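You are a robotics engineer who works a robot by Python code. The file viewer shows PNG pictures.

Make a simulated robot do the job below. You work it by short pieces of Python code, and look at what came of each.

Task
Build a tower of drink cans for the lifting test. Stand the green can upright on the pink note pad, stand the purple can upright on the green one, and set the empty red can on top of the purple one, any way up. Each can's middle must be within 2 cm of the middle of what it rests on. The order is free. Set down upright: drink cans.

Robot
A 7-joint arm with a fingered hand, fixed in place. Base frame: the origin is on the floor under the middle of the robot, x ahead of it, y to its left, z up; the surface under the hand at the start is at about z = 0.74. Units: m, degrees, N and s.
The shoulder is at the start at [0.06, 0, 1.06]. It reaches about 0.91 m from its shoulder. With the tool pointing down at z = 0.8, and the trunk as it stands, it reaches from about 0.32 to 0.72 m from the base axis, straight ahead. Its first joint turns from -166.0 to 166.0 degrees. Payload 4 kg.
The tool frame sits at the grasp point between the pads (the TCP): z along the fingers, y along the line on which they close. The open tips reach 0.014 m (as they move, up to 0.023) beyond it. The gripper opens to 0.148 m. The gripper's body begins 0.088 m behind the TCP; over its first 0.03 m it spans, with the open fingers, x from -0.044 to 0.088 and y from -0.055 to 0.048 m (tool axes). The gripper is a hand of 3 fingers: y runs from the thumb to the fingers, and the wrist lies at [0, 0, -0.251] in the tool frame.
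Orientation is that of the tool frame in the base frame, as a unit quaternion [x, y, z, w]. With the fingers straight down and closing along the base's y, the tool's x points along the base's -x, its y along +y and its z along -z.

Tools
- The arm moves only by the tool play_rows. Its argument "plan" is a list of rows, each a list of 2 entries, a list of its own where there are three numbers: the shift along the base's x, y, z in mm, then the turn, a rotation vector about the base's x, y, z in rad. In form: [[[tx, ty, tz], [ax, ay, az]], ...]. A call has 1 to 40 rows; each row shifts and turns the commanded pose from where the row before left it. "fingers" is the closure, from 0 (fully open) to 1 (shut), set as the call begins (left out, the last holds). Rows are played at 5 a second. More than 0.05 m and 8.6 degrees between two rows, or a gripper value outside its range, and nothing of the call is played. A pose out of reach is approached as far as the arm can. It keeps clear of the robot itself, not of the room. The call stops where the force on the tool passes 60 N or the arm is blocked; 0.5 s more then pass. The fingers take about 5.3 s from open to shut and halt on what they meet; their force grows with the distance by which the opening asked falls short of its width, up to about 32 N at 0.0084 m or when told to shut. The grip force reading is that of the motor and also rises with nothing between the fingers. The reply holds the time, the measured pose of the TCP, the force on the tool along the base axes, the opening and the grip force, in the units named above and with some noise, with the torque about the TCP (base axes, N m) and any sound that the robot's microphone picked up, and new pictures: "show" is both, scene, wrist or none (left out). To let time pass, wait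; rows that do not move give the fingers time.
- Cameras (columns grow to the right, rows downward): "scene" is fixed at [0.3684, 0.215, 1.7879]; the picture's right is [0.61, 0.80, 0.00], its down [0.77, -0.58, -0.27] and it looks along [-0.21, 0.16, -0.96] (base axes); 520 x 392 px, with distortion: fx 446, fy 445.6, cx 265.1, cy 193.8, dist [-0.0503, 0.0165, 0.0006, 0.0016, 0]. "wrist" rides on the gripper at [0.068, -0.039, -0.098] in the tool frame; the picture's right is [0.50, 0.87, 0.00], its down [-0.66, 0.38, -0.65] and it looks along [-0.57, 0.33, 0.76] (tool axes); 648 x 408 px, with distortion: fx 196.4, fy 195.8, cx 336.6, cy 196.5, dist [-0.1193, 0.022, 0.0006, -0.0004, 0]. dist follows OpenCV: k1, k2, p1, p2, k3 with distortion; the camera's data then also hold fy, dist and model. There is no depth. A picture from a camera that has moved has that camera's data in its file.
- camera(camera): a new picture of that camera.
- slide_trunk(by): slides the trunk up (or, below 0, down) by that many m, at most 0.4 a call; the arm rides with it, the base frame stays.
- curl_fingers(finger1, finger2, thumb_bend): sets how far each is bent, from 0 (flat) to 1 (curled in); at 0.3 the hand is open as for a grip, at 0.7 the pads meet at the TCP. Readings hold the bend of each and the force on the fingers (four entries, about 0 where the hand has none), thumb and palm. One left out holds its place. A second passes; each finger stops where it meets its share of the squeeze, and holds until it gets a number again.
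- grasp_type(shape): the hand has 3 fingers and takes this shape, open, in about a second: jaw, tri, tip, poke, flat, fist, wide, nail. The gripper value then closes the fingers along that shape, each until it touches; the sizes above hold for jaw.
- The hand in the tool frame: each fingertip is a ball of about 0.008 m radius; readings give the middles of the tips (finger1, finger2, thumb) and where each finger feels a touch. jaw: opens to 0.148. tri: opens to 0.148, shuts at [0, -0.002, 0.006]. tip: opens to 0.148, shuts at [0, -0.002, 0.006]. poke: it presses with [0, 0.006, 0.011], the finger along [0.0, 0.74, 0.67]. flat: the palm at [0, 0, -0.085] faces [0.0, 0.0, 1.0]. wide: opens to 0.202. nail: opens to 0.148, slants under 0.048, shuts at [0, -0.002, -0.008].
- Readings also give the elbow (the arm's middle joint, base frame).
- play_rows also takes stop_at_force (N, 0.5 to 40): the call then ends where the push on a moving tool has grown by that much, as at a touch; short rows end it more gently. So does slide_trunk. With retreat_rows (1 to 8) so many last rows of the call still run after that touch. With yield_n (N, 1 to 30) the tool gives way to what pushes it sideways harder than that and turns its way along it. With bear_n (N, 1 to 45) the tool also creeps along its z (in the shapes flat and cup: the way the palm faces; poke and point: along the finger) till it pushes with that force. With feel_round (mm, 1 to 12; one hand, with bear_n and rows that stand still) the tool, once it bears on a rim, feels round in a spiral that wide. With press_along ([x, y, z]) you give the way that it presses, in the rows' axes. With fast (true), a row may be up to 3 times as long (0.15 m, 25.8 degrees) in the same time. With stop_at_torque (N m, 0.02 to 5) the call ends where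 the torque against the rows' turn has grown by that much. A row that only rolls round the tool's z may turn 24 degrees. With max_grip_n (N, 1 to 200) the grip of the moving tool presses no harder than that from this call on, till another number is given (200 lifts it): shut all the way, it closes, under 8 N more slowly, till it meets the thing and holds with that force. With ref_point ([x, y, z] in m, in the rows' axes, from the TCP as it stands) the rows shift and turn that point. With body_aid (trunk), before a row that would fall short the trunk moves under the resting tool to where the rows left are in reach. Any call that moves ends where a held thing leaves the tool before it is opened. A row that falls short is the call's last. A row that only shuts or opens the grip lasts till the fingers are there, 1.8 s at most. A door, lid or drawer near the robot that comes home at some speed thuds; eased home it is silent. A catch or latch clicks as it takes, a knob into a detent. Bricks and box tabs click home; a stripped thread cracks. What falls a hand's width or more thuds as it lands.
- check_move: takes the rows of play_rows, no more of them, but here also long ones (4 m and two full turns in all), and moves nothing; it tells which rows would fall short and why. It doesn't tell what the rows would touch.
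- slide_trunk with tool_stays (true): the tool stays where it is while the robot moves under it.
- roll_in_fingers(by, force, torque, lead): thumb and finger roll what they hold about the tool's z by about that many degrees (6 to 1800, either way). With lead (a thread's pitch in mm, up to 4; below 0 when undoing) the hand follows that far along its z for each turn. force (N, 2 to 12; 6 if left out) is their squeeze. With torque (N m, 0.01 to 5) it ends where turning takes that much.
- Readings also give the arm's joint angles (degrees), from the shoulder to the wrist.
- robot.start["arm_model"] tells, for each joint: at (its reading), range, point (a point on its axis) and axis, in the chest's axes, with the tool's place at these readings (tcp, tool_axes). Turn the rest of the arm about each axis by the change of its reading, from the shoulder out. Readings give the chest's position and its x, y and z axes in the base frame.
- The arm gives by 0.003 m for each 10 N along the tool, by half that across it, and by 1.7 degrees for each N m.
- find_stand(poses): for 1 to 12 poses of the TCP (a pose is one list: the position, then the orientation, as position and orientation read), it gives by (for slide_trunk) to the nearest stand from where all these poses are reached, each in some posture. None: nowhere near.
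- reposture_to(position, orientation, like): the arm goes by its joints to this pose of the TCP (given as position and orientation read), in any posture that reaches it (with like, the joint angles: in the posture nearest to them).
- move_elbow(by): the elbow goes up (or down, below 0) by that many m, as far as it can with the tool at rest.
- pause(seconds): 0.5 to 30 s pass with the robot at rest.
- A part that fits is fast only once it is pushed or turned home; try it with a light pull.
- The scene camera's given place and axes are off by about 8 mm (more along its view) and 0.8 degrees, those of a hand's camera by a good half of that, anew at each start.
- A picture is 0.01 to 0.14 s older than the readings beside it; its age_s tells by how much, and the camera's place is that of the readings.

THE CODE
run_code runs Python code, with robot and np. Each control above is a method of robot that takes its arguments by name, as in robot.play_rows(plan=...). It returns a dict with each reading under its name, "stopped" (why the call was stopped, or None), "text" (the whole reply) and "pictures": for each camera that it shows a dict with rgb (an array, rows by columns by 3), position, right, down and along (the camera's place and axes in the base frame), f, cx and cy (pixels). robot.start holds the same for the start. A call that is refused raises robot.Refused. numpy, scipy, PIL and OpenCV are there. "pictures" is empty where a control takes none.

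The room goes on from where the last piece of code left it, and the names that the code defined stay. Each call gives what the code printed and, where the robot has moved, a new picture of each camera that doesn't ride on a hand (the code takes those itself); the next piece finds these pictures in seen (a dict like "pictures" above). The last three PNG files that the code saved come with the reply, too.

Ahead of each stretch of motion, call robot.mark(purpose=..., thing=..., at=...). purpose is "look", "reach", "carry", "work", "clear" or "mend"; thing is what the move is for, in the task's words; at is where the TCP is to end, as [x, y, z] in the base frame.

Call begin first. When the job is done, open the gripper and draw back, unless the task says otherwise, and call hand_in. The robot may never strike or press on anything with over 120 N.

Request:
begin()

```text
The code runs in /workdir/runs/start0.
t: 0.0
position: [-0.0865, 0.3694, 1.0786]
orientation: [0.0, 1.0, 0.0, 0.0]
wrist_force: [-0.8, 0.3, 0.4]
torque: [0.0, -0.01, -0.01]
opening: 0.1479
grasp_force: 0.0
shape: jaw
bend: [0.3, 0.3, 0.3]
finger forces: [0.0, 0.0, 0.1, 0.0, 0.0, 0.1]
fingertips: [[0.0705, 0.0412, 0.0059], [-0.0715, 0.0412, 0.0063], [-0.0001, -0.0822, 0.0067]]
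joint angles: [-83.3, 8.1, 31.5, 100.1, -4.4, 73.0, 25.9]
elbow: [0.0508, 0.0801, 1.3911]
trunk travel left (down, up): [-0.495, 0.095]
chest position: [-0.0006, -0.0003, 1.0589]
chest axes: [[1.0, 0.0, 0.0001], [0.0, 1.0, -0.0002], [-0.0001, 0.0002, 1.0]]
at 0 s; pictures: scene
```

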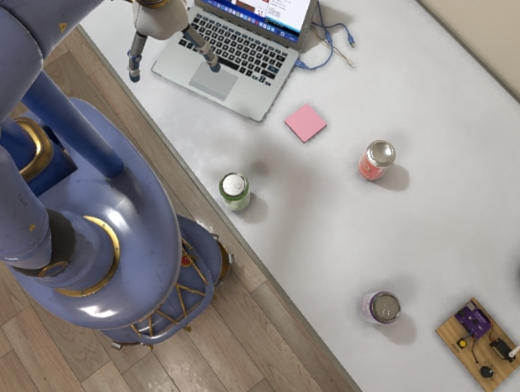

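```python
import cv2, json
from PIL import Image
print({k:v for k,v in robot.start.items() if k not in ('pictures','text')})
s=robot.camera(camera='scene')['pictures']['scene']
w=robot.camera(camera='wrist')['pictures']['wrist']
print({k:v for k,v in s.items() if k!='rgb'})
print({k:v for k,v in w.items() if k!='rgb'})
Image.fromarray(s['rgb']).resize((1560,1176),Image.BICUBIC).save('s.png')
Image.fromarray(w['rgb']).resize((1296,816),Image.BICUBIC).save('w.png')
```

```text
{'stopped': None, 't': 0.0, 'position': [-0.0865, 0.3694, 1.0786], 'orientation': [0.0, 1.0, 0.0, 0.0], 'wrist_force': [-0.8, 0.3, 0.4], 'torque': [0.0, -0.01, -0.01], 'opening': 0.1479, 'grasp_force': 0.0, 'shape': 'jaw', 'bend': [0.3, 0.3, 0.3], 'finger forces': [0.0, 0.0, 0.1, 0.0, 0.0, 0.1], 'fingertips': [[0.0705, 0.0412, 0.0059], [-0.0715, 0.0412, 0.0063], [-0.0001, -0.0822, 0.0067]], 'joint angles': [-83.3, 8.1, 31.5, 100.1, -4.4, 73.0, 25.9], 'elbow': [0.0508, 0.0801, 1.3911], 'trunk travel left (down, up)': [-0.495, 0.095], 'chest position': [-0.0006, -0.0003, 1.0589], 'chest axes': [[1.0, 0.0, 0.0001], [0.0, 1.0, -0.0002], [-0.0001, 0.0002, 1.0]], 'arm_model': {'at': [-83.27, 8.05, 31.54, 100.11, -4.41, 73.05, 25.86], 'range': [[-164.0, 164.0], [-84.0, 118.0], [-147.0, 147.0], [2.0, 147.0], [-164.0, 164.0], [-115.0, 115.0], [-172.0, 172.0]], 'point': [[0.0601, -0.0001, -0.1617], [0.0601, -0.0002, 0.0002], [0.0617, 0.0139, 0.1002], [0.0503, 0.0794, 0.3291], [0.005, 0.1793, 0.3338], [-0.0867, 0.3686, 0.2698], [-0.0867, 0.3687, 0.1998]], 'axis': [[-0.0001, 0.0002, -1.0], [-0.9931, 0.1172, 0.0001], [0.0165, 0.139, 0.9902], [-0.9071, -0.4146, 0.0733], [-0.417, 0.861, -0.2912], [-0.8999, -0.436, -0.0002], [0.0, 0.0004, -1.0]], 'slides': [False, False, False, False, False, False, False], 'tcp': [-0.0867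, 0.3688, 0.0191], 'tool_axes': [[-1.0, 0.0002, 0.0], [0.0002, 1.0, 0.0004], [0.0, 0.0004, -1.0]]}}
{'position': array([0.3684, 0.215 , 1.7879]), 'right': array([0.6051, 0.7962, 0.    ]), 'down': array([ 0.7667, -0.5827, -0.2694]), 'along': array([-0.2145,  0.163 , -0.963 ]), 'f': 446.0, 'cx': 265.1, 'cy': 193.8, 'fy': 445.6, 'dist': array([-0.0503,  0.0165,  0.0006,  0.0016,  0.    ]), 'model': 'radial', 'age_s': 0.101}
{'position': array([-0.1549,  0.3298,  1.1775]), 'right': array([-5.007e-01,  8.656e-01, -3.000e-04]), 'down': array([0.6559, 0.3796, 0.6524]), 'along': array([ 0.5648,  0.3265, -0.7579]), 'f': 196.4, 'cx': 336.6, 'cy': 196.5, 'fy': 195.8, 'dist': array([-0.1193,  0.022 ,  0.0006, -0.0004,  0.    ]), 'model': 'radial', 'age_s': 0.036}
at 0 s; pictures: s.png, w.png
```

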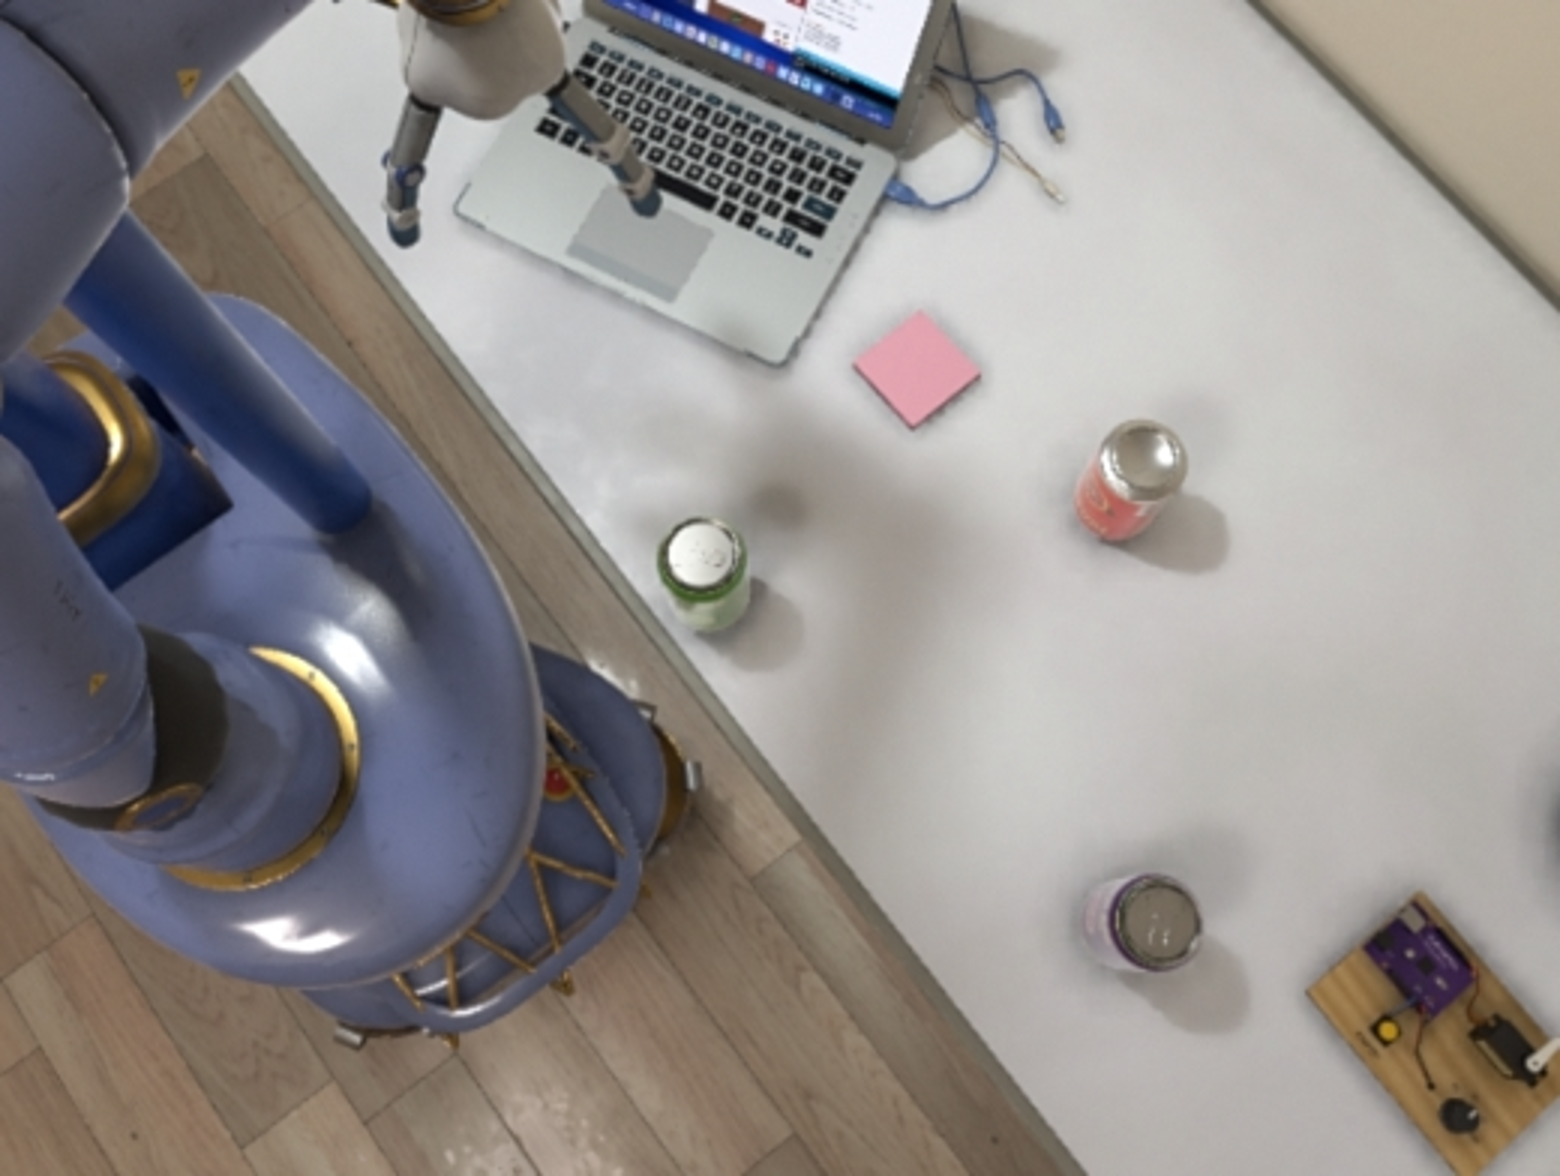

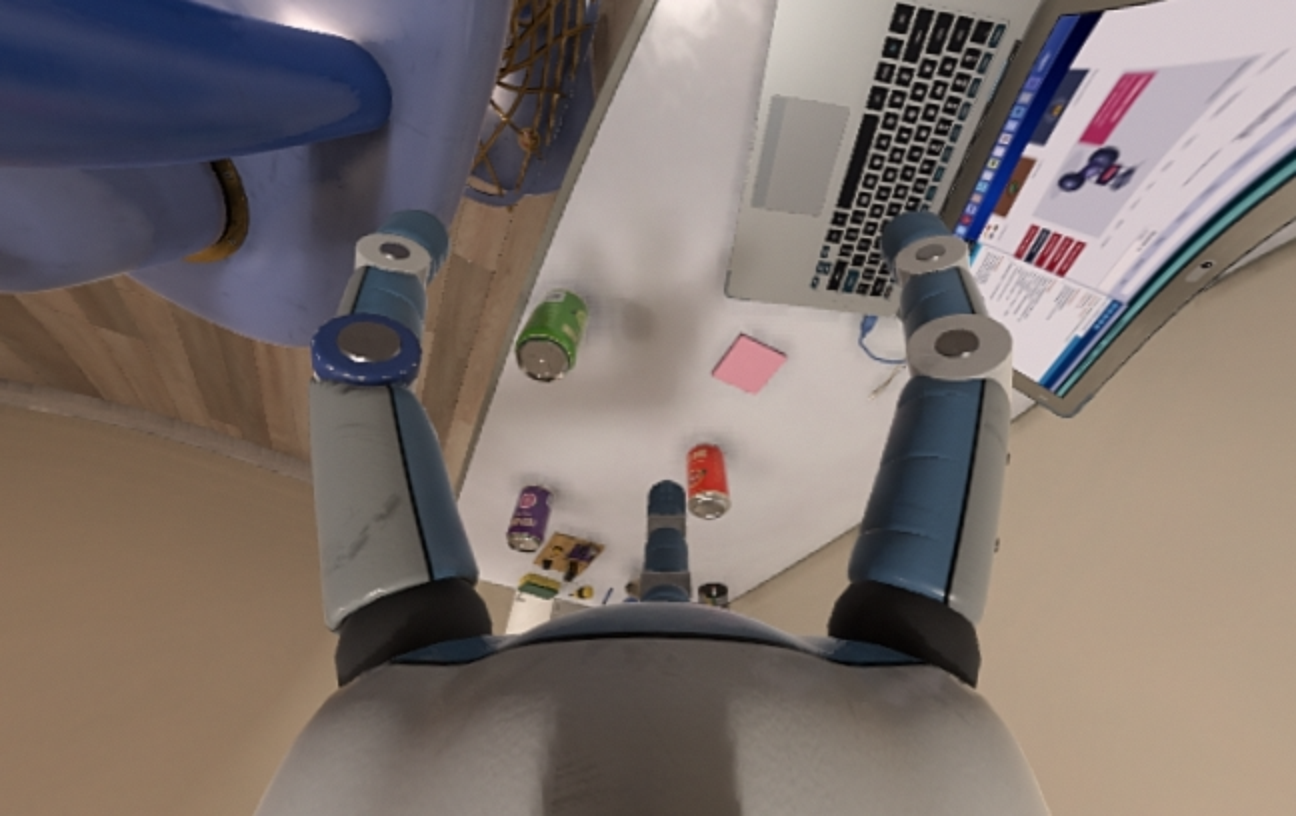

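```python
from scipy.spatial.transform import Rotation as R
def K(c): return np.array([[c['f'],0,c['cx']],[0,c['fy'],c['cy']],[0,0,1.]])
def Rm(c): return np.array([c['right'],c['down'],c['along']]).T
def ray(c,u,v):
    p=cv2.undistortPointsIter(np.array([[[u,v]]],float),K(c),np.array(c['dist'],float),None,None,(cv2.TERM_CRITERIA_COUNT|cv2.TERM_CRITERIA_EPS,100,1e-9))[0,0]
    d=Rm(c)@np.array([p[0],p[1],1]); return d/np.linalg.norm(d)
def atz(c,u,v,z):
    d=ray(c,u,v); return c['position']+d*(z-c['position'][2])/d[2]
def proj(c,P):
    P=np.atleast_2d(P).astype(float); X=(P-c['position'])@Rm(c)
    return cv2.projectPoints(X,np.zeros(3),np.zeros(3),K(c),np.array(c['dist'],float))[0][:,0]
def tri(obs):
    A=np.zeros((3,3));b=np.zeros(3)
    for c,u,v in obs:
        d=ray(c,u,v);M=np.eye(3)-np.outer(d,d);A+=M;b+=M@c['position']
    P=np.linalg.solve(A,b)
    return P,[np.linalg.norm(np.cross(P-c['position'],ray(c,u,v))) for c,u,v in obs]
def avg(cam,n=8):
    ps=[robot.camera(camera=cam)['pictures'][cam] for _ in range(n)]
    c=dict(ps[-1]); c['rgb']=np.mean([p['rgb'].astype(float) for p in ps],0).round().astype(np.uint8)
    for k in('position','right','down','along'): c[k]=np.mean([p[k] for p in ps],0)
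    return c
def crop(c,u,v,h=30,k=10,img=None):
    img=c['rgb'] if img is None else img
    u=int(round(u));v=int(round(v))
    M=np.array([[k,0,-(u-h)*k],[0,k,-(v-h)*k]],float)
    o=cv2.warpAffine(img,M,(2*h*k,2*h*k),flags=cv2.INTER_CUBIC)
    for i in range(0,2*h):
        if (u-h+i)%10==0: cv2.line(o,(i*k,0),(i*k,8),(255,255,0));cv2.putText(o,str(u-h+i),(i*k-10,20),0,0.4,(0,0,255))
        if (v-h+i)%10==0: cv2.line(o,(0,i*k),(8,i*k),(255,255,0));cv2.putText(o,str(v-h+i),(10,i*k+4),0,0.4,(0,0,255))
    return o
s=avg('scene');w=avg('wrist')
s0,w0=s,w
Image.fromarray(np.vstack([np.hstack([crop(s,235,191),crop(s,306,123)]),np.hstack([crop(s,377,160),crop(s,381,307)])])).save('s.png')
Image.fromarray(np.vstack([np.hstack([crop(w,276,167),crop(w,375,182)]),np.hstack([crop(w,354,240),crop(w,265,259)])])).save('w.png')
print(robot.camera(camera='scene')['t'])
```

```text
Traceback (most recent call last):
  File "code2", line 37, in <module>
    print(robot.camera(camera='scene')['t'])
          ~~~~~~~~~~~~~~~~~~~~~~~~~~~~^^^^^
KeyError: 't'
at 0 s; pictures: s.png, w.png
```

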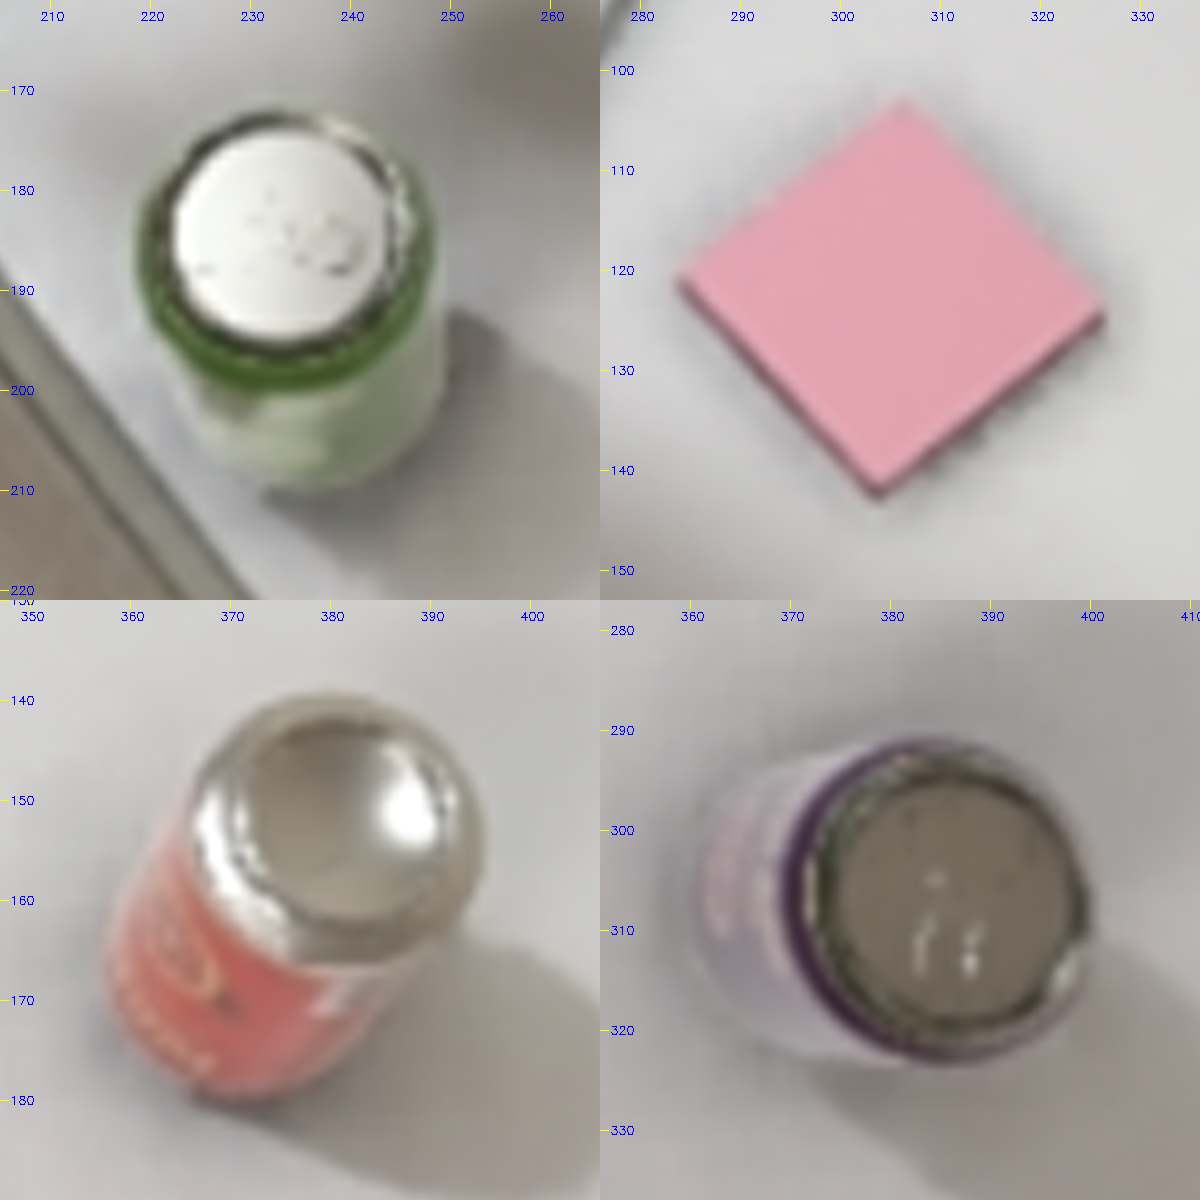

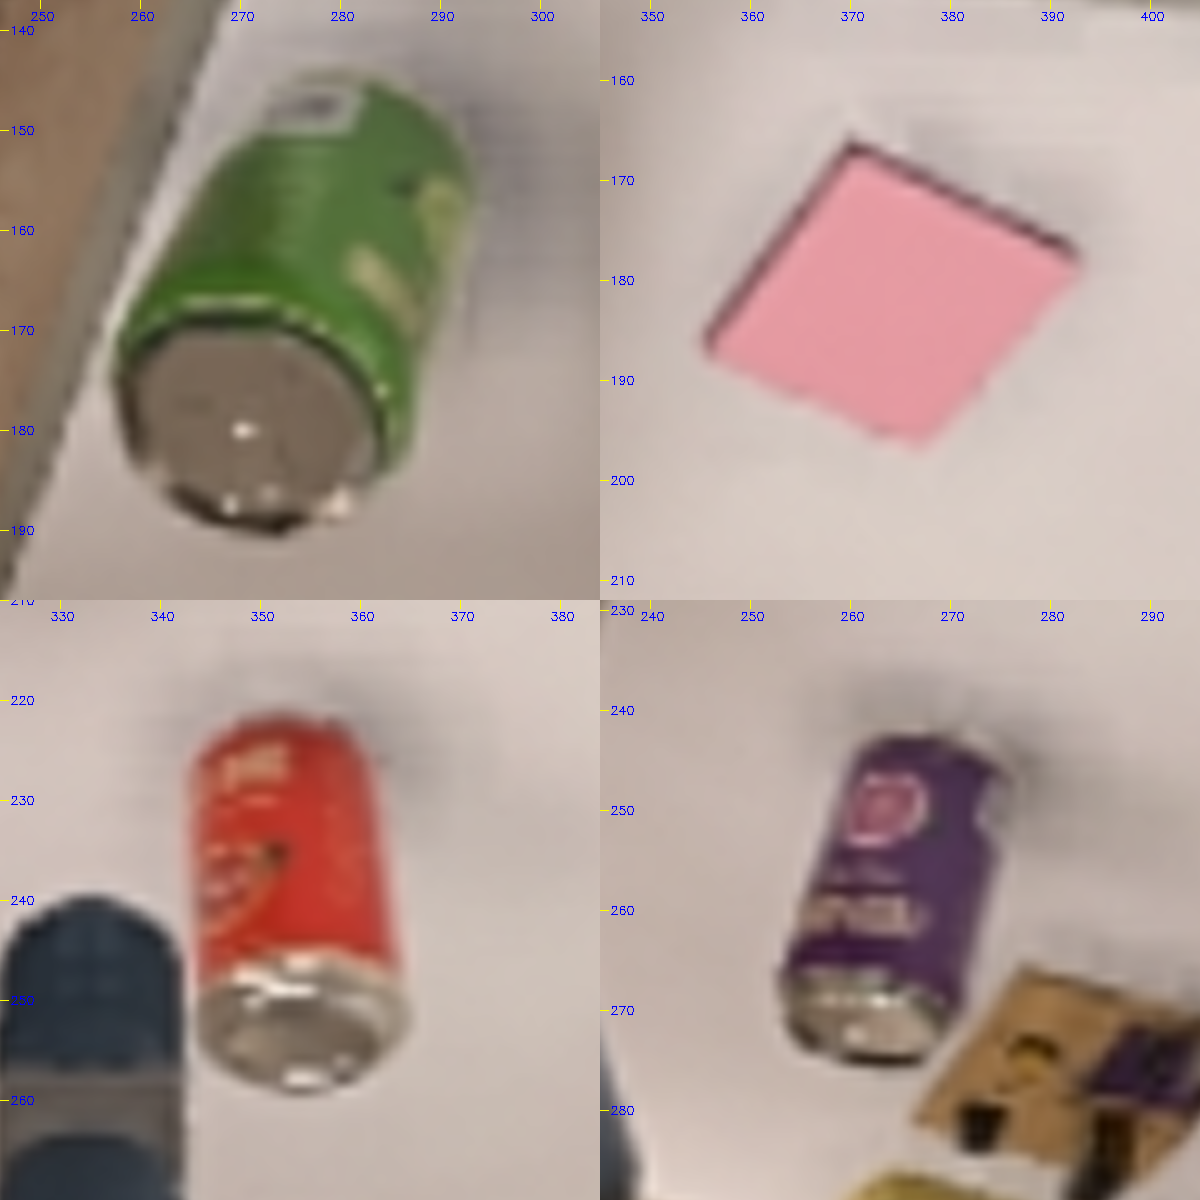

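```python
pts={'green':((233.6,184.6),(270.3,179.0)),'red':((381.3,152.2),(354.3,254.3)),'purple':((386.2,307),(261.6,272)),
'padA':((284,120.7),(370.2,167.2)),'padB':((306.5,102.6),(393.5,178.3)),'padC':((326.8,123.6),(377.3,197.3)),'padD':((303.8,141.7),(355.8,187.5)),
'laptop':((260.5,121),(363.5,147.5))}
for k,(a,b) in pts.items():
    P,e=tri([(s,*a),(w,*b)]);print(k,P.round(4),np.round(e,4), atz(s,*a,P[2]).round(4),atz(w,*b,P[2]).round(4))
# fingertips in scene
r=robot.start
Rt=R.from_quat(r['orientation'])
tips=Rt.apply(r['fingertips'])+r['position']
print(tips,proj(s,tips),proj(w,tips))
Image.fromarray(np.hstack([crop(s,134,70),crop(s,213,62)])).save('s.png')
for u,v in[(80,27),(360,390),(415,0),(519,105),(298,50),(316,0),(435,330),(473,298),(152,70)]:print((u,v),atz(s,u,v,0.74).round(3))
```

```text
green [0.1048 0.3288 0.8641] [0.0007 0.0007] [0.1049 0.3296 0.8641] [0.1047 0.3281 0.8641]
red [0.2444 0.6269 0.8643] [0.0069 0.0069] [0.2421 0.6341 0.8643] [0.2427 0.6183 0.8643]
purple [0.5    0.4197 0.8603] [0.0032 0.0032] [0.5    0.423  0.8603] [0.4986 0.4164 0.8603]
padA [0.0232 0.5319 0.7755] [0.0052 0.0052] [0.0215 0.5373 0.7755] [0.0234 0.5262 0.7755]
padB [0.0194 0.6056 0.7749] [0.0072 0.0072] [0.0162 0.613  0.7749] [0.0202 0.5974 0.7749]
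padC [0.0934 0.6107 0.7724] [0.0071 0.0071] [0.0907 0.618  0.7724] [0.0935 0.6025 0.7724]
padD [0.0952 0.5377 0.7719] [0.0047 0.0047] [0.0939 0.5426 0.7719] [0.095  0.5325 0.7719]
laptop [-0.0117  0.4862  0.7764] [0.004 0.004] [-0.0127  0.4903  0.7764] [-0.0116  0.4821  0.7764]
[[-0.157   0.4106  1.0727]
 [-0.015   0.4106  1.0723]
 [-0.0864  0.2872  1.0719]] [[179.30246539  22.26683406]
 [223.00910328  75.01581676]
 [144.57827854  84.30686201]] [[461.25508123 128.16867854]
 [336.51362495 252.86645508]
 [211.81436289 126.41341538]]
(80, 27) [-0.56   0.274  0.74 ]
(360, 390) [0.616 0.287 0.74 ]
(415, 0) [-0.062  1.073  0.74 ]
(519, 105) [0.345 1.069 0.74 ]
(298, 50) [-0.133  0.707  0.74 ]
(316, 0) [-0.229  0.848  0.74 ]
(435, 330) [0.623 0.505 0.74 ]
(473, 298) [0.625 0.623 0.74 ]
(152, 70) [-0.321  0.36   0.74 ]
at 0 s; pictures: s.png
```

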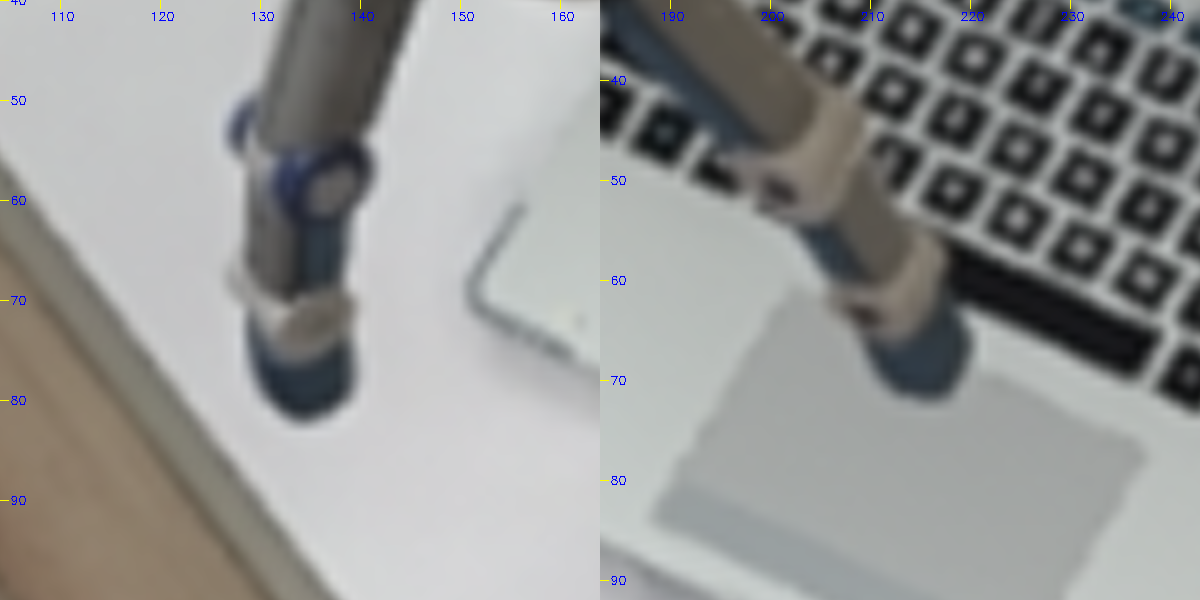

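```python
def sphere_outline(c,P,rad):
    d=P-c['position'];L=np.linalg.norm(d);d/=L
    a=np.cross(d,[0.3,0.5,0.8]);a/=np.linalg.norm(a);b=np.cross(d,a)
    t=np.linspace(0,2*np.pi,60)[:,None]
    return proj(c,P+rad*(np.cos(t)*a+np.sin(t)*b))
def cropo(c,u,v,curves,h=30,k=10):
    o=crop(c,u,v,h,k);u=int(round(u));v=int(round(v))
    for cu in curves:
        for p in cu:
            cv2.circle(o,(int((p[0]-u+h)*k),int((p[1]-v+h)*k)),1,(0,255,255),-1)
    return o
Image.fromarray(np.hstack([cropo(w,*proj(w,t)[0],[sphere_outline(w,t,0.008),proj(w,t)],h=28,k=9) for t in tips])).save('w.png')
Image.fromarray(np.hstack([crop(s,235,65,70,6),crop(w,410,90,70,6)])).save('s.png')
```

```text
at 0 s; pictures: w.png, s.png
```

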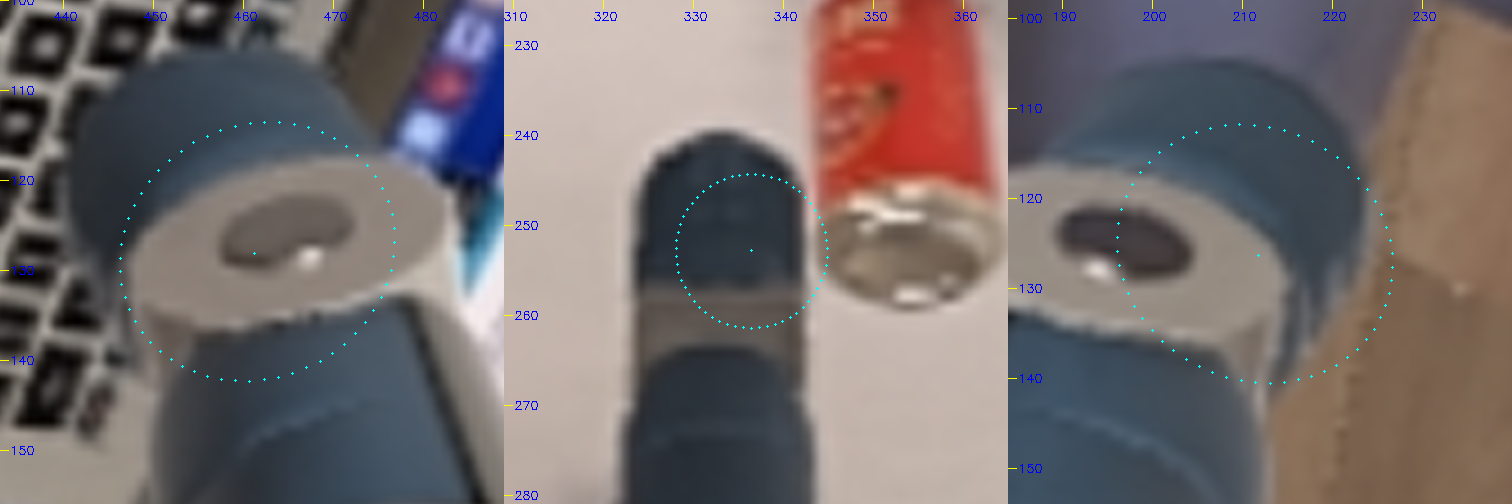

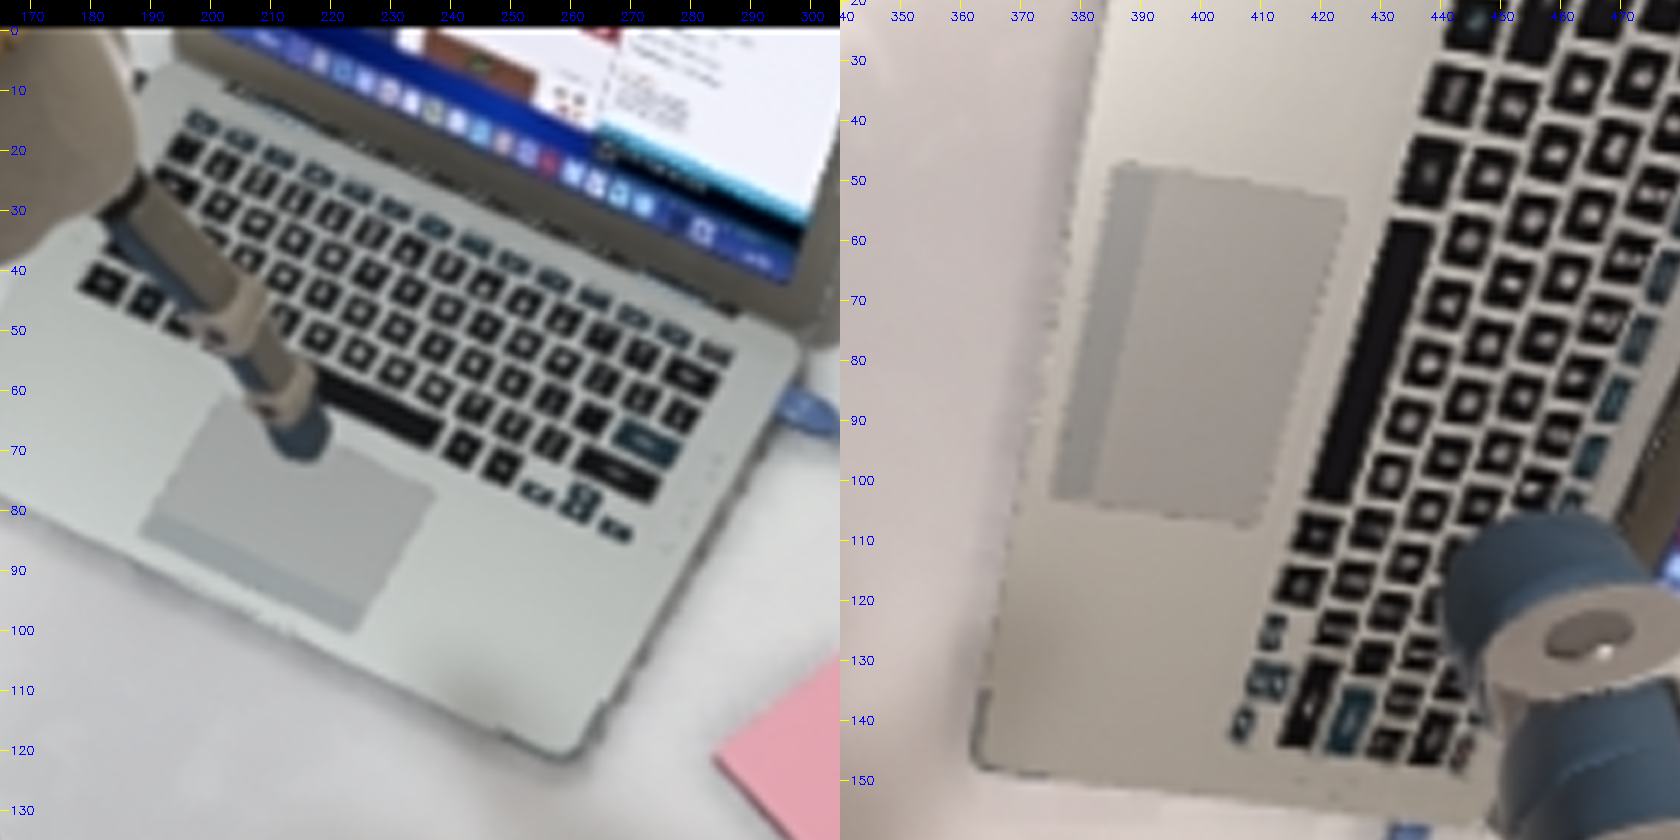

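```python
from scipy.optimize import least_squares
def corr(c,p):
    M=Rm(c); U,_,Vt=np.linalg.svd(M); M=U@Vt
    M2=M@R.from_rotvec(p[3:6]).as_matrix()
    d=dict(c); d['position']=c['position']+M@p[:3]; d['right'],d['down'],d['along']=M2.T; return d
views={'s0':('s',s0),'w0':('w',w0)}
obs=[]  # name, view, u, v, sigma
for k,(a,b) in pts.items():
    sg=1.0 if k=='laptop' else 0.5
    obs+= [(k,'s0',*a,sg),(k,'w0',*b,sg)]
for k,a,b in [('tp1',(188,83.8),(385.5,46.8)),('tp2',(224.3,100.6),(375.3,102.8)),('tp3',(237.8,76.8),(409.8,107.8)),('key',(267.6,83.5),(406.8,140.8))]:
    obs+= [(k,'s0',*a,.5),(k,'w0',*b,.5)]
tipsT=np.array([[0.0711,0.0411,0.0062],[-0.0711,0.0411,0.0062],[0,-0.0822,0.0062]])
tips=Rt.apply(tipsT)+r['position']
known=[(tips[2],'s0',134.3,77.0,0.7),(tips[1],'s0',215.0,67.0,0.7),(tips[0],'w0',456.8,121.3,1.5),(tips[1],'w0',332.8,248.7,1),(tips[2],'w0',208,120.5,1.5)]
def ba(verbose=True):
    global ps,pw,X
    names=sorted({o[0] for o in obs})
    X0=[tri([(views[o[1]][1],o[2],o[3]) for o in obs if o[0]==n])[0] for n in names]
    def f(x):
        cs={k:corr(c,x[:6] if t=='s' else x[6:12]) for k,(t,c) in views.items()}
        P=dict(zip(names,x[12:].reshape(-1,3)))
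        res=[x[:3]/[.006,.006,.010],x[3:6]/np.radians(.7),x[6:9]/.004,x[9:12]/np.radians(.4)]
        for n,v,u,vv,sg in obs: res.append((proj(cs[v],P[n])[0]-[u,vv])/sg)
        for Pk,v,u,vv,sg in known: res.append((proj(cs[v],Pk)[0]-[u,vv])/sg)
        z=np.array([P['pad'+a][2] for a in 'ABCD']);res.append((z-z.mean())/.0005)
        return np.concatenate(res)
    o=least_squares(f,np.r_[np.zeros(12),np.ravel(X0)],x_scale=0.01)
    ps,pw=o.x[:6],o.x[6:12];X=dict(zip(names,o.x[12:].reshape(-1,3)))
    sd=np.sqrt(np.diag(np.linalg.inv(o.jac.T@o.jac)))
    print('chi2',2*o.cost,'dof',len(o.fun)-len(o.x));print(ps[:3].round(4),np.degrees(ps[3:]).round(2),pw[:3].round(4),np.degrees(pw[3:]).round(2))
    for i,n in enumerate(names):print(n,X[n].round(4),sd[12+3*i:15+3*i].round(4))
    print('pad',np.mean([X['pad'+a] for a in 'ABCD'],0).round(4),[np.linalg.norm(X['pad'+a]-X['pad'+b]).round(4) for a,b in zip('ABCD','BCDA')])
ba()
```

```text
chi2 9.781727675608067 dof 26
[0.0046 0.0008 0.0109] [-0.72  0.52  0.36] [ 0.0022  0.0033 -0.0003] [-0.14  0.26 -0.07]
green [0.1201 0.334  0.8497] [0.0022 0.0017 0.0034]
key [-0.0691  0.576   0.7521] [0.0021 0.0035 0.006 ]
laptop [5.000e-04 4.997e-01 7.470e-01] [0.0026 0.0034 0.0071]
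padA [0.0366 0.5457 0.7506] [0.0023 0.0029 0.0052]
padB [0.0325 0.6216 0.7506] [0.0025 0.0036 0.0052]
padC [0.1085 0.6254 0.7507] [0.0029 0.0037 0.0052]
padD [0.1106 0.55   0.7506] [0.0028 0.0031 0.0052]
purple [0.5153 0.4243 0.8556] [0.0059 0.0032 0.0055]
red [0.2602 0.6368 0.8543] [0.0037 0.0037 0.0045]
tp1 [-0.192   0.4146  0.7539] [0.0025 0.0022 0.0077]
tp2 [-0.0992  0.4605  0.7491] [0.0019 0.0024 0.0062]
tp3 [-0.1306  0.5277  0.7536] [0.0021 0.0032 0.0065]
pad [0.0721 0.5857 0.7506] [np.float64(0.076), np.float64(0.0761), np.float64(0.0754), np.float64(0.0741)]
at 0 s; pictures: none, as the robot has not moved
```

```python
q=[0,1,0,0]
way=np.array([[-0.0865,0.3694,1.0786],[.12,.334,.92],[.12,.334,.82],[.12,.334,.87],[.072,.586,.87],[.072,.586,.83],[.072,.586,.92],[.515,.424,.92],[.515,.424,.82],[.515,.424,.99],[.072,.586,.99],[.072,.586,.94],[.072,.586,1.03],[.26,.637,1.03],[.26,.637,.82],[.26,.637,1.1],[.072,.586,1.1],[.072,.586,1.05],[.072,.586,1.16]])
plan=[[(d*1000).tolist(),[0,0,0]] for d in np.diff(way,axis=0)]
print(robot.check_move(plan=plan)['text'])
print(robot.find_stand(poses=[way[i].tolist()+q for i in (2,5,8,9,13,14,15,16,18)])['text'])
```

```text
would fall short: row 13, 14, 15, 16, 18 (row 13: the arm is stretched; short by 0.082 m and 0.0 degrees; the last pose is in reach with the trunk moved by 0.05 m; with body_aid the robot looks for a place from which the rows are in reach)
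fingertips at the last pose, as now bent (base frame): [[0.001, 0.627, 1.155], [0.143, 0.627, 1.155], [0.072, 0.504, 1.155]]
by: None
at 0 s; pictures: scene
```

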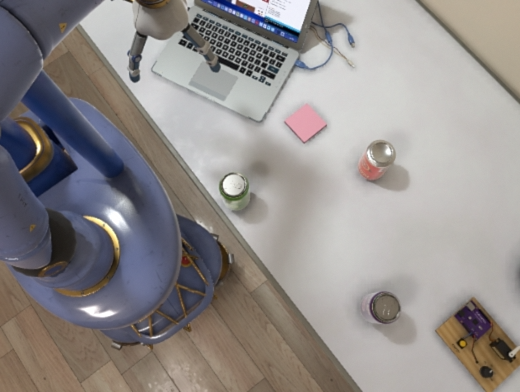

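```python
from math import comb
cur={'p':np.array(robot.start['position']),'R':R.from_quat([0,1,0,0])}
last=robot.start
def bez(ctrl,n=400):
    ctrl=np.array(ctrl,float);m=len(ctrl)-1;t=np.linspace(0,1,n)[:,None]
    return sum(comb(m,i)*t**i*(1-t)**(m-i)*ctrl[i] for i in range(m+1))
def mkplan(ctrl,Rg=None,step=0.035,start=None):
    st=start or cur
    C=bez([st['p']]+list(ctrl));L=np.r_[0,np.cumsum(np.linalg.norm(np.diff(C,axis=0),axis=1))]
    rv=np.zeros(3) if Rg is None else (Rg*st['R'].inv()).as_rotvec()
    n=int(max(2,np.ceil(1.5*L[-1]/step),np.ceil(1.5*np.linalg.norm(rv)/np.radians(7))))
    t=np.linspace(0,1,n+1);e=3*t**2-2*t**3
    P=np.array([np.interp(e*L[-1],L,C[:,i]) for i in range(3)]).T
    return [[((P[i+1]-P[i])*1000).tolist(),(rv*(e[i+1]-e[i])).tolist()] for i in range(n)],P
Z=[[0,0,0],[0,0,0]]
def rep(o):
    print('\n'.join(l for l in o['text'].split('\n') if not l.startswith(('chest','elbow'))))
def go(ctrl,Rg=None,step=0.035,**kw):
    global last
    plan,P=mkplan(ctrl,Rg,step)
    last=robot.play_rows(plan=plan,**kw)
    if last['stopped']: cur['p']=np.array(last['position'])
    else: cur['p']=P[-1]
    if Rg is not None: cur['R']=Rg
    rep(last);return last
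robot.mark(purpose='reach',thing='green can',at=[0.120,0.334,0.825])
o=go([[0.10,0.338,1.05],[0.120,0.334,0.905]],step=0.042,fingers=0.2)
r1=o;w1=avg('wrist');s1=avg('scene')
Image.fromarray(w1['rgb']).resize((1296,816),Image.BICUBIC).save('w.png')
```

```text
t: 2.7
position: [0.12, 0.3324, 0.9061]
orientation: [0.0, 1.0, 0.0, 0.0]
wrist_force: [0.0, -0.5, -0.1]
torque: [-0.06, -0.02, -0.01]
opening: 0.1164
grasp_force: 0.0
shape: jaw
bend: [0.38, 0.38, 0.39]
finger forces: [0.1, 0.0, 0.0, 0.0, 0.0, 0.0]
fingertips: [[0.0584, 0.0332, 0.0059], [-0.0581, 0.0336, 0.0056], [0.0004, -0.0671, 0.0067]]
joint angles: [-63.4, 12.3, 17.8, 128.6, -5.8, 39.9, -4.7]
joints allow a turn about the tool's z of: [190.0, -220.0]
trunk travel left (down, up): [-0.495, 0.095]
at 3 s; pictures: scene, w.png
```

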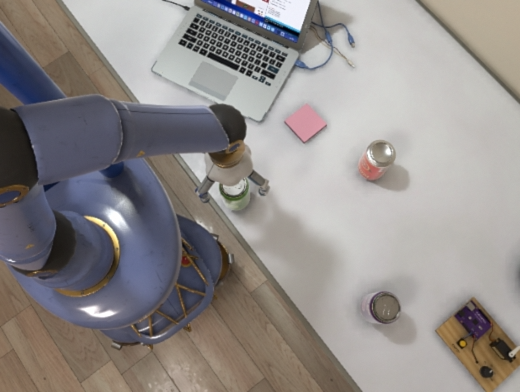

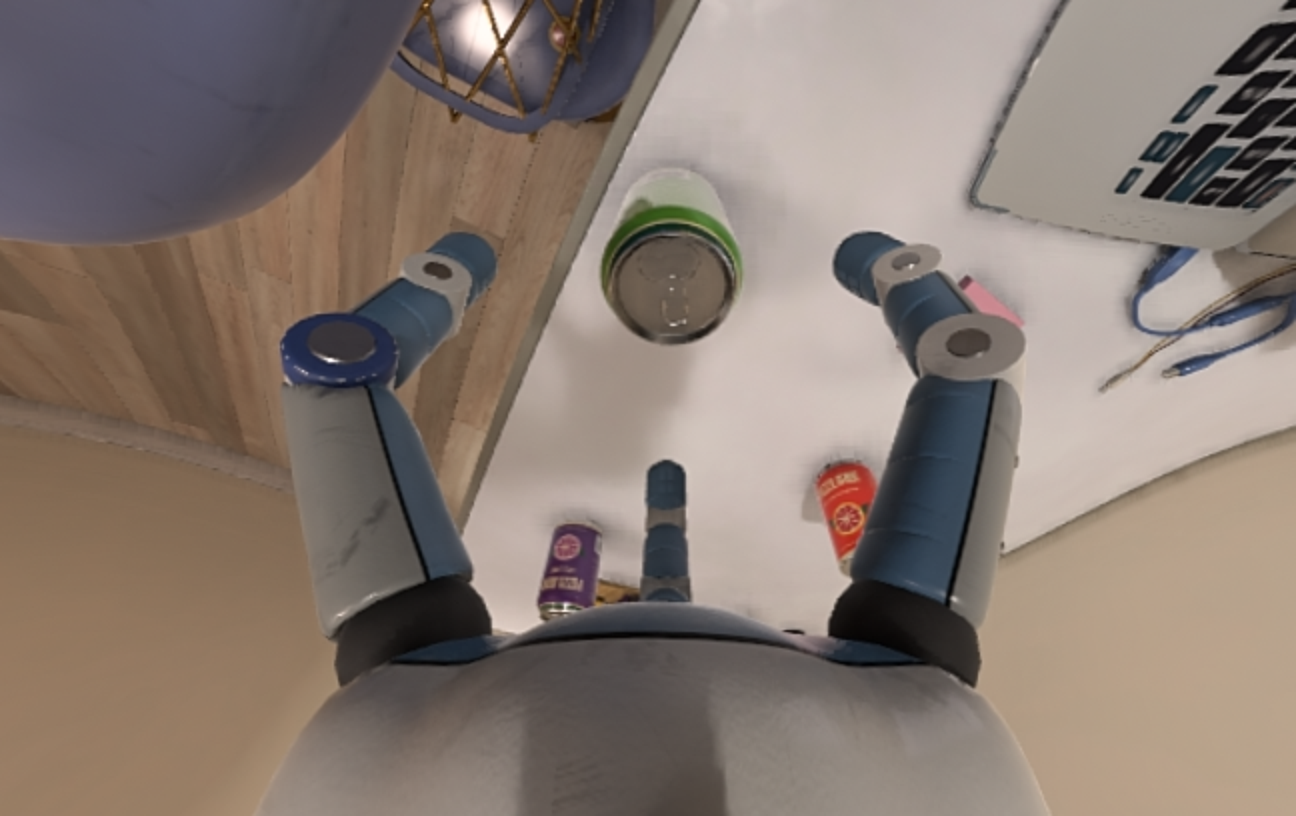

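```python
def circ(c,P,rad,n=60):
    t=np.linspace(0,2*np.pi,n);return proj(c,np.array(P)+rad*np.c_[np.cos(t),np.sin(t),0*t])
def tipsB(o): return R.from_quat(o['orientation']).apply(o['fingertips'])+o['position']
wc=corr(w1,pw);sc=corr(s1,ps);t1=tipsB(r1)
G=X['green']
print(w1['position'],r1['position'])
a=cropo(wc,336,130,[circ(wc,G,0.027),proj(wc,G),circ(wc,G-[0,0,.015],0.033),circ(wc,G-[0,0,.105],0.033)],h=50,k=8)
b=cropo(sc,233,180,[sphere_outline(sc,t,.0087)[::3] for t in t1],h=50,k=8)
Image.fromarray(np.hstack([a,b])).save('w.png')
Image.fromarray(np.hstack([cropo(wc,497,150,[proj(wc,[X['padA'],X['padB']])],h=25,k=10),cropo(wc,565,90,[proj(wc,X['key'])],h=25,k=10),cropo(wc,285,286,[circ(wc,X['purple'],.027)],h=25,k=10)])).save('s.png')
```

```text
[0.0521 0.2938 1.0043] [0.12, 0.3324, 0.9061]
at 3 s; pictures: w.png, s.png
```

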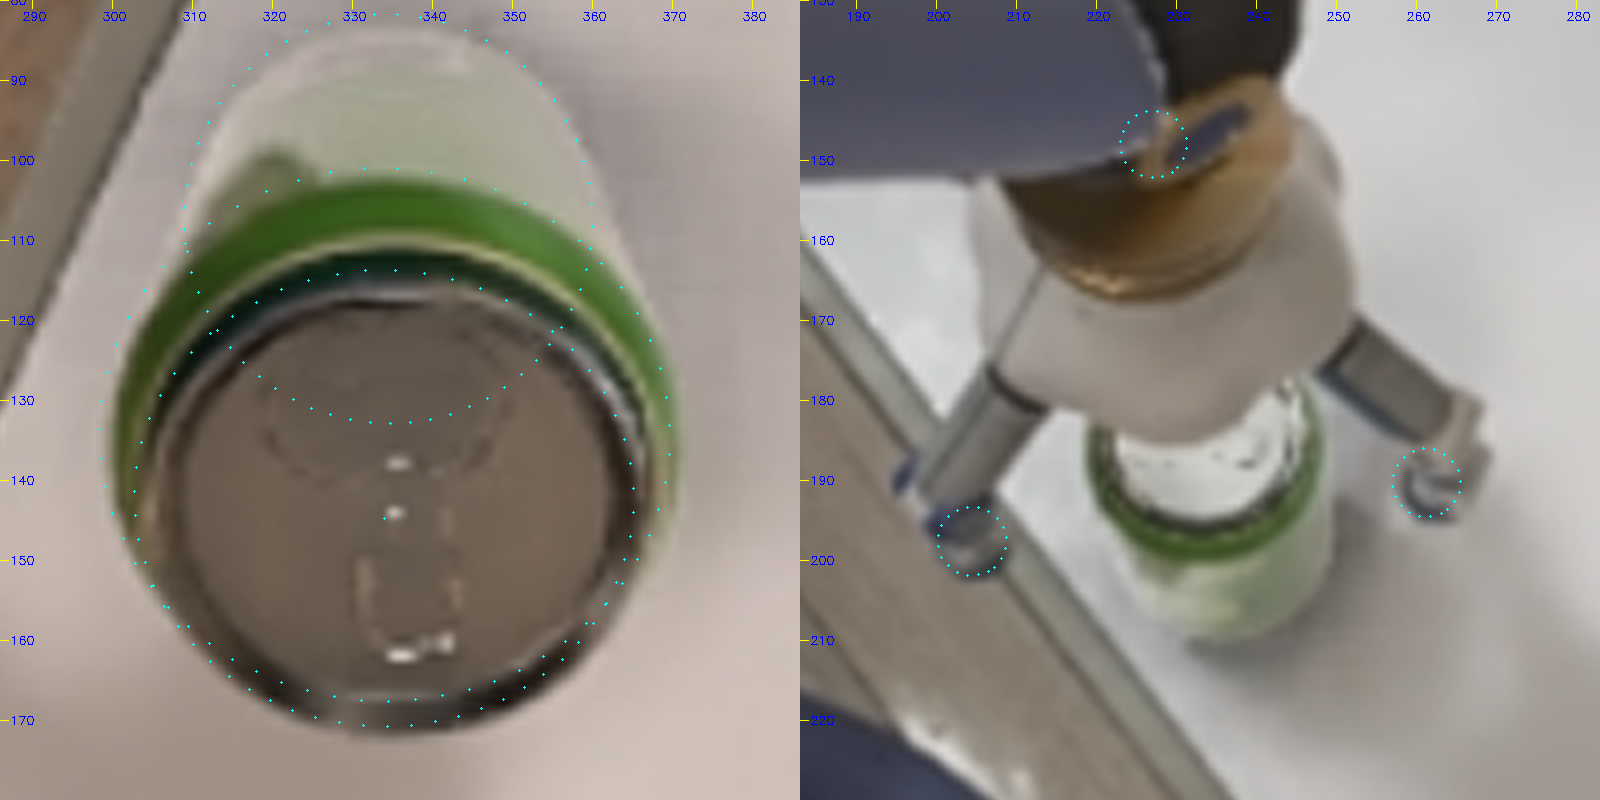

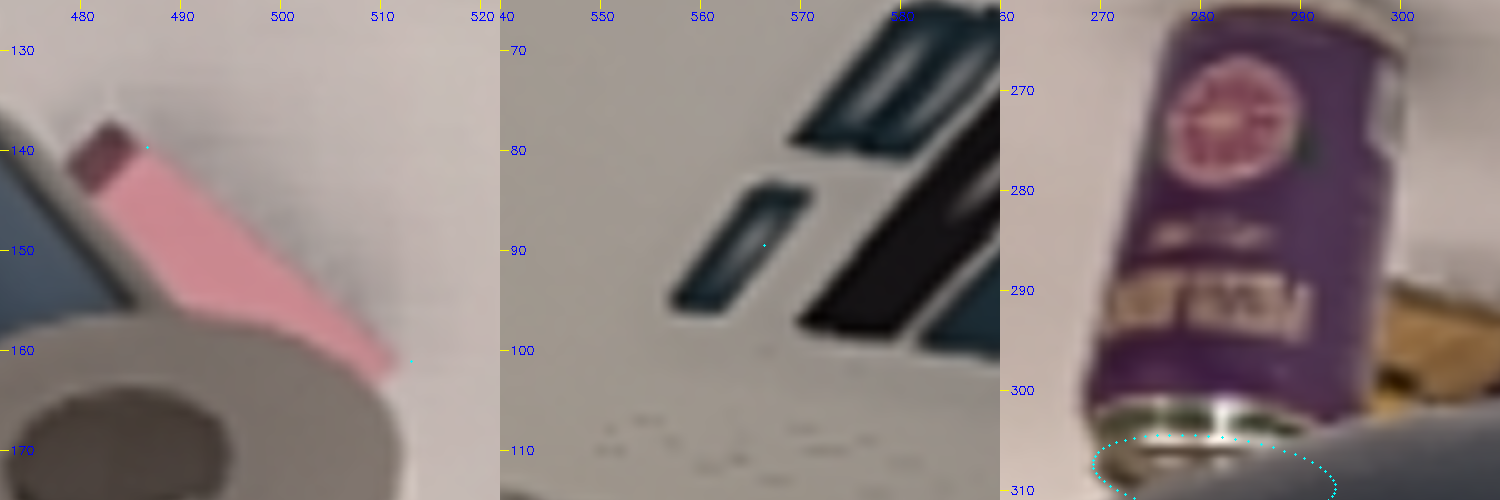

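```python
views['w1']=('w',w1);views['s1']=('s',s1)
obs+=[('green','w1',335.6,145.8,0.8),('padA','w1',486,139.5,.7),('padB','w1',512,161,.7),('key','w1',564.2,90,.7)]
known+=[(t1[2],'s1',204.5,197.7,.6),(t1[1],'s1',261.8,191,.7)]
ba()
```

```text
chi2 13.403513305373057 dof 38
[ 0.0026 -0.0004  0.0119] [-0.76  0.65  0.32] [ 0.0017  0.0035 -0.0005] [-0.04  0.43 -0.07]
green [0.1198 0.335  0.8497] [0.0009 0.0008 0.0019]
key [-0.0699  0.5775  0.7494] [0.0015 0.0018 0.0019]
laptop [0.     0.5007 0.7452] [0.0021 0.0027 0.0053]
padA [0.0361 0.5467 0.7487] [0.0013 0.0016 0.0018]
padB [0.0321 0.6229 0.7487] [0.0015 0.0019 0.0018]
padC [0.108  0.6268 0.7488] [0.0017 0.0019 0.0018]
padD [0.1101 0.5512 0.7487] [0.0016 0.0017 0.0018]
purple [0.5151 0.4254 0.8539] [0.0022 0.002  0.0032]
red [0.2596 0.6378 0.8533] [0.0017 0.002  0.0027]
tp1 [-0.1934  0.4154  0.7503] [0.0016 0.0017 0.0046]
tp2 [-0.0999  0.4615  0.7467] [0.0014 0.0017 0.0035]
tp3 [-0.1317  0.529   0.7509] [0.0016 0.002  0.0037]
pad [0.0716 0.5869 0.7487] [np.float64(0.0762), np.float64(0.076), np.float64(0.0756), np.float64(0.0742)]
at 3 s; pictures: none, as the robot has not moved
```

```python
robot.mark(purpose='reach',thing='green can',at=[0.120,0.335,0.818])
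o=go([[0.120,0.3355,0.818]],step=0.03,fingers=0.33)
o=robot.play_rows(plan=[Z],fingers=1.0,max_grip_n=16,show='wrist');rep(o)
Image.fromarray(o['pictures']['wrist']['rgb']).resize((1296,816),Image.BICUBIC).save('w.png')
```

```text
t: 4.2
position: [0.1187, 0.3343, 0.8191]
orientation: [0.0, 1.0, 0.0, 0.0]
wrist_force: [-0.2, -0.4, 0.0]
torque: [-0.02, -0.02, 0.02]
opening: 0.0973
grasp_force: 0.1
shape: jaw
bend: [0.44, 0.44, 0.44]
finger forces: [0.0, 0.1, 0.0, 0.0, 0.0, 0.0]
fingertips: [[0.0488, 0.0276, 0.0062], [-0.0491, 0.0286, 0.0059], [0.0004, -0.0568, 0.0058]]
joint angles: [-67.8, 25.5, 13.4, 131.0, -13.8, 24.7, 2.7]
joints allow a turn about the tool's z of: [160.0, -220.0]
trunk travel left (down, up): [-0.495, 0.095]
t: 6.3
position: [0.1185, 0.3343, 0.8188]
orientation: [0.0, 1.0, 0.0, 0.0]
wrist_force: [-0.6, 0.3, -0.3]
mean force: [-0.08, -0.01, -0.02]
torque: [-0.08, -0.01, 0.02]
opening: 0.0595
grasp_force: 15.7
shape: jaw
bend: [0.53, 0.55, 0.54]
finger forces: [13.8, 12.9, 0.1, 0.0, 13.5, 0.1]
fingertips: [[0.0346, 0.0206, 0.0058], [-0.0323, 0.0179, 0.0062], [-0.0002, -0.038, 0.0056]]
touch: [[0.0286, 0.0164, 0.0059], [-0.0283, 0.0157, 0.0063], [0.0004, -0.0338, 0.0064]]
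joint angles: [-67.9, 25.5, 13.4, 131.1, -13.9, 24.7, 2.7]
joints allow a turn about the tool's z of: [160.0, -220.0]
trunk travel left (down, up): [-0.495, 0.095]
at 6 s; pictures: scene, w.png
```

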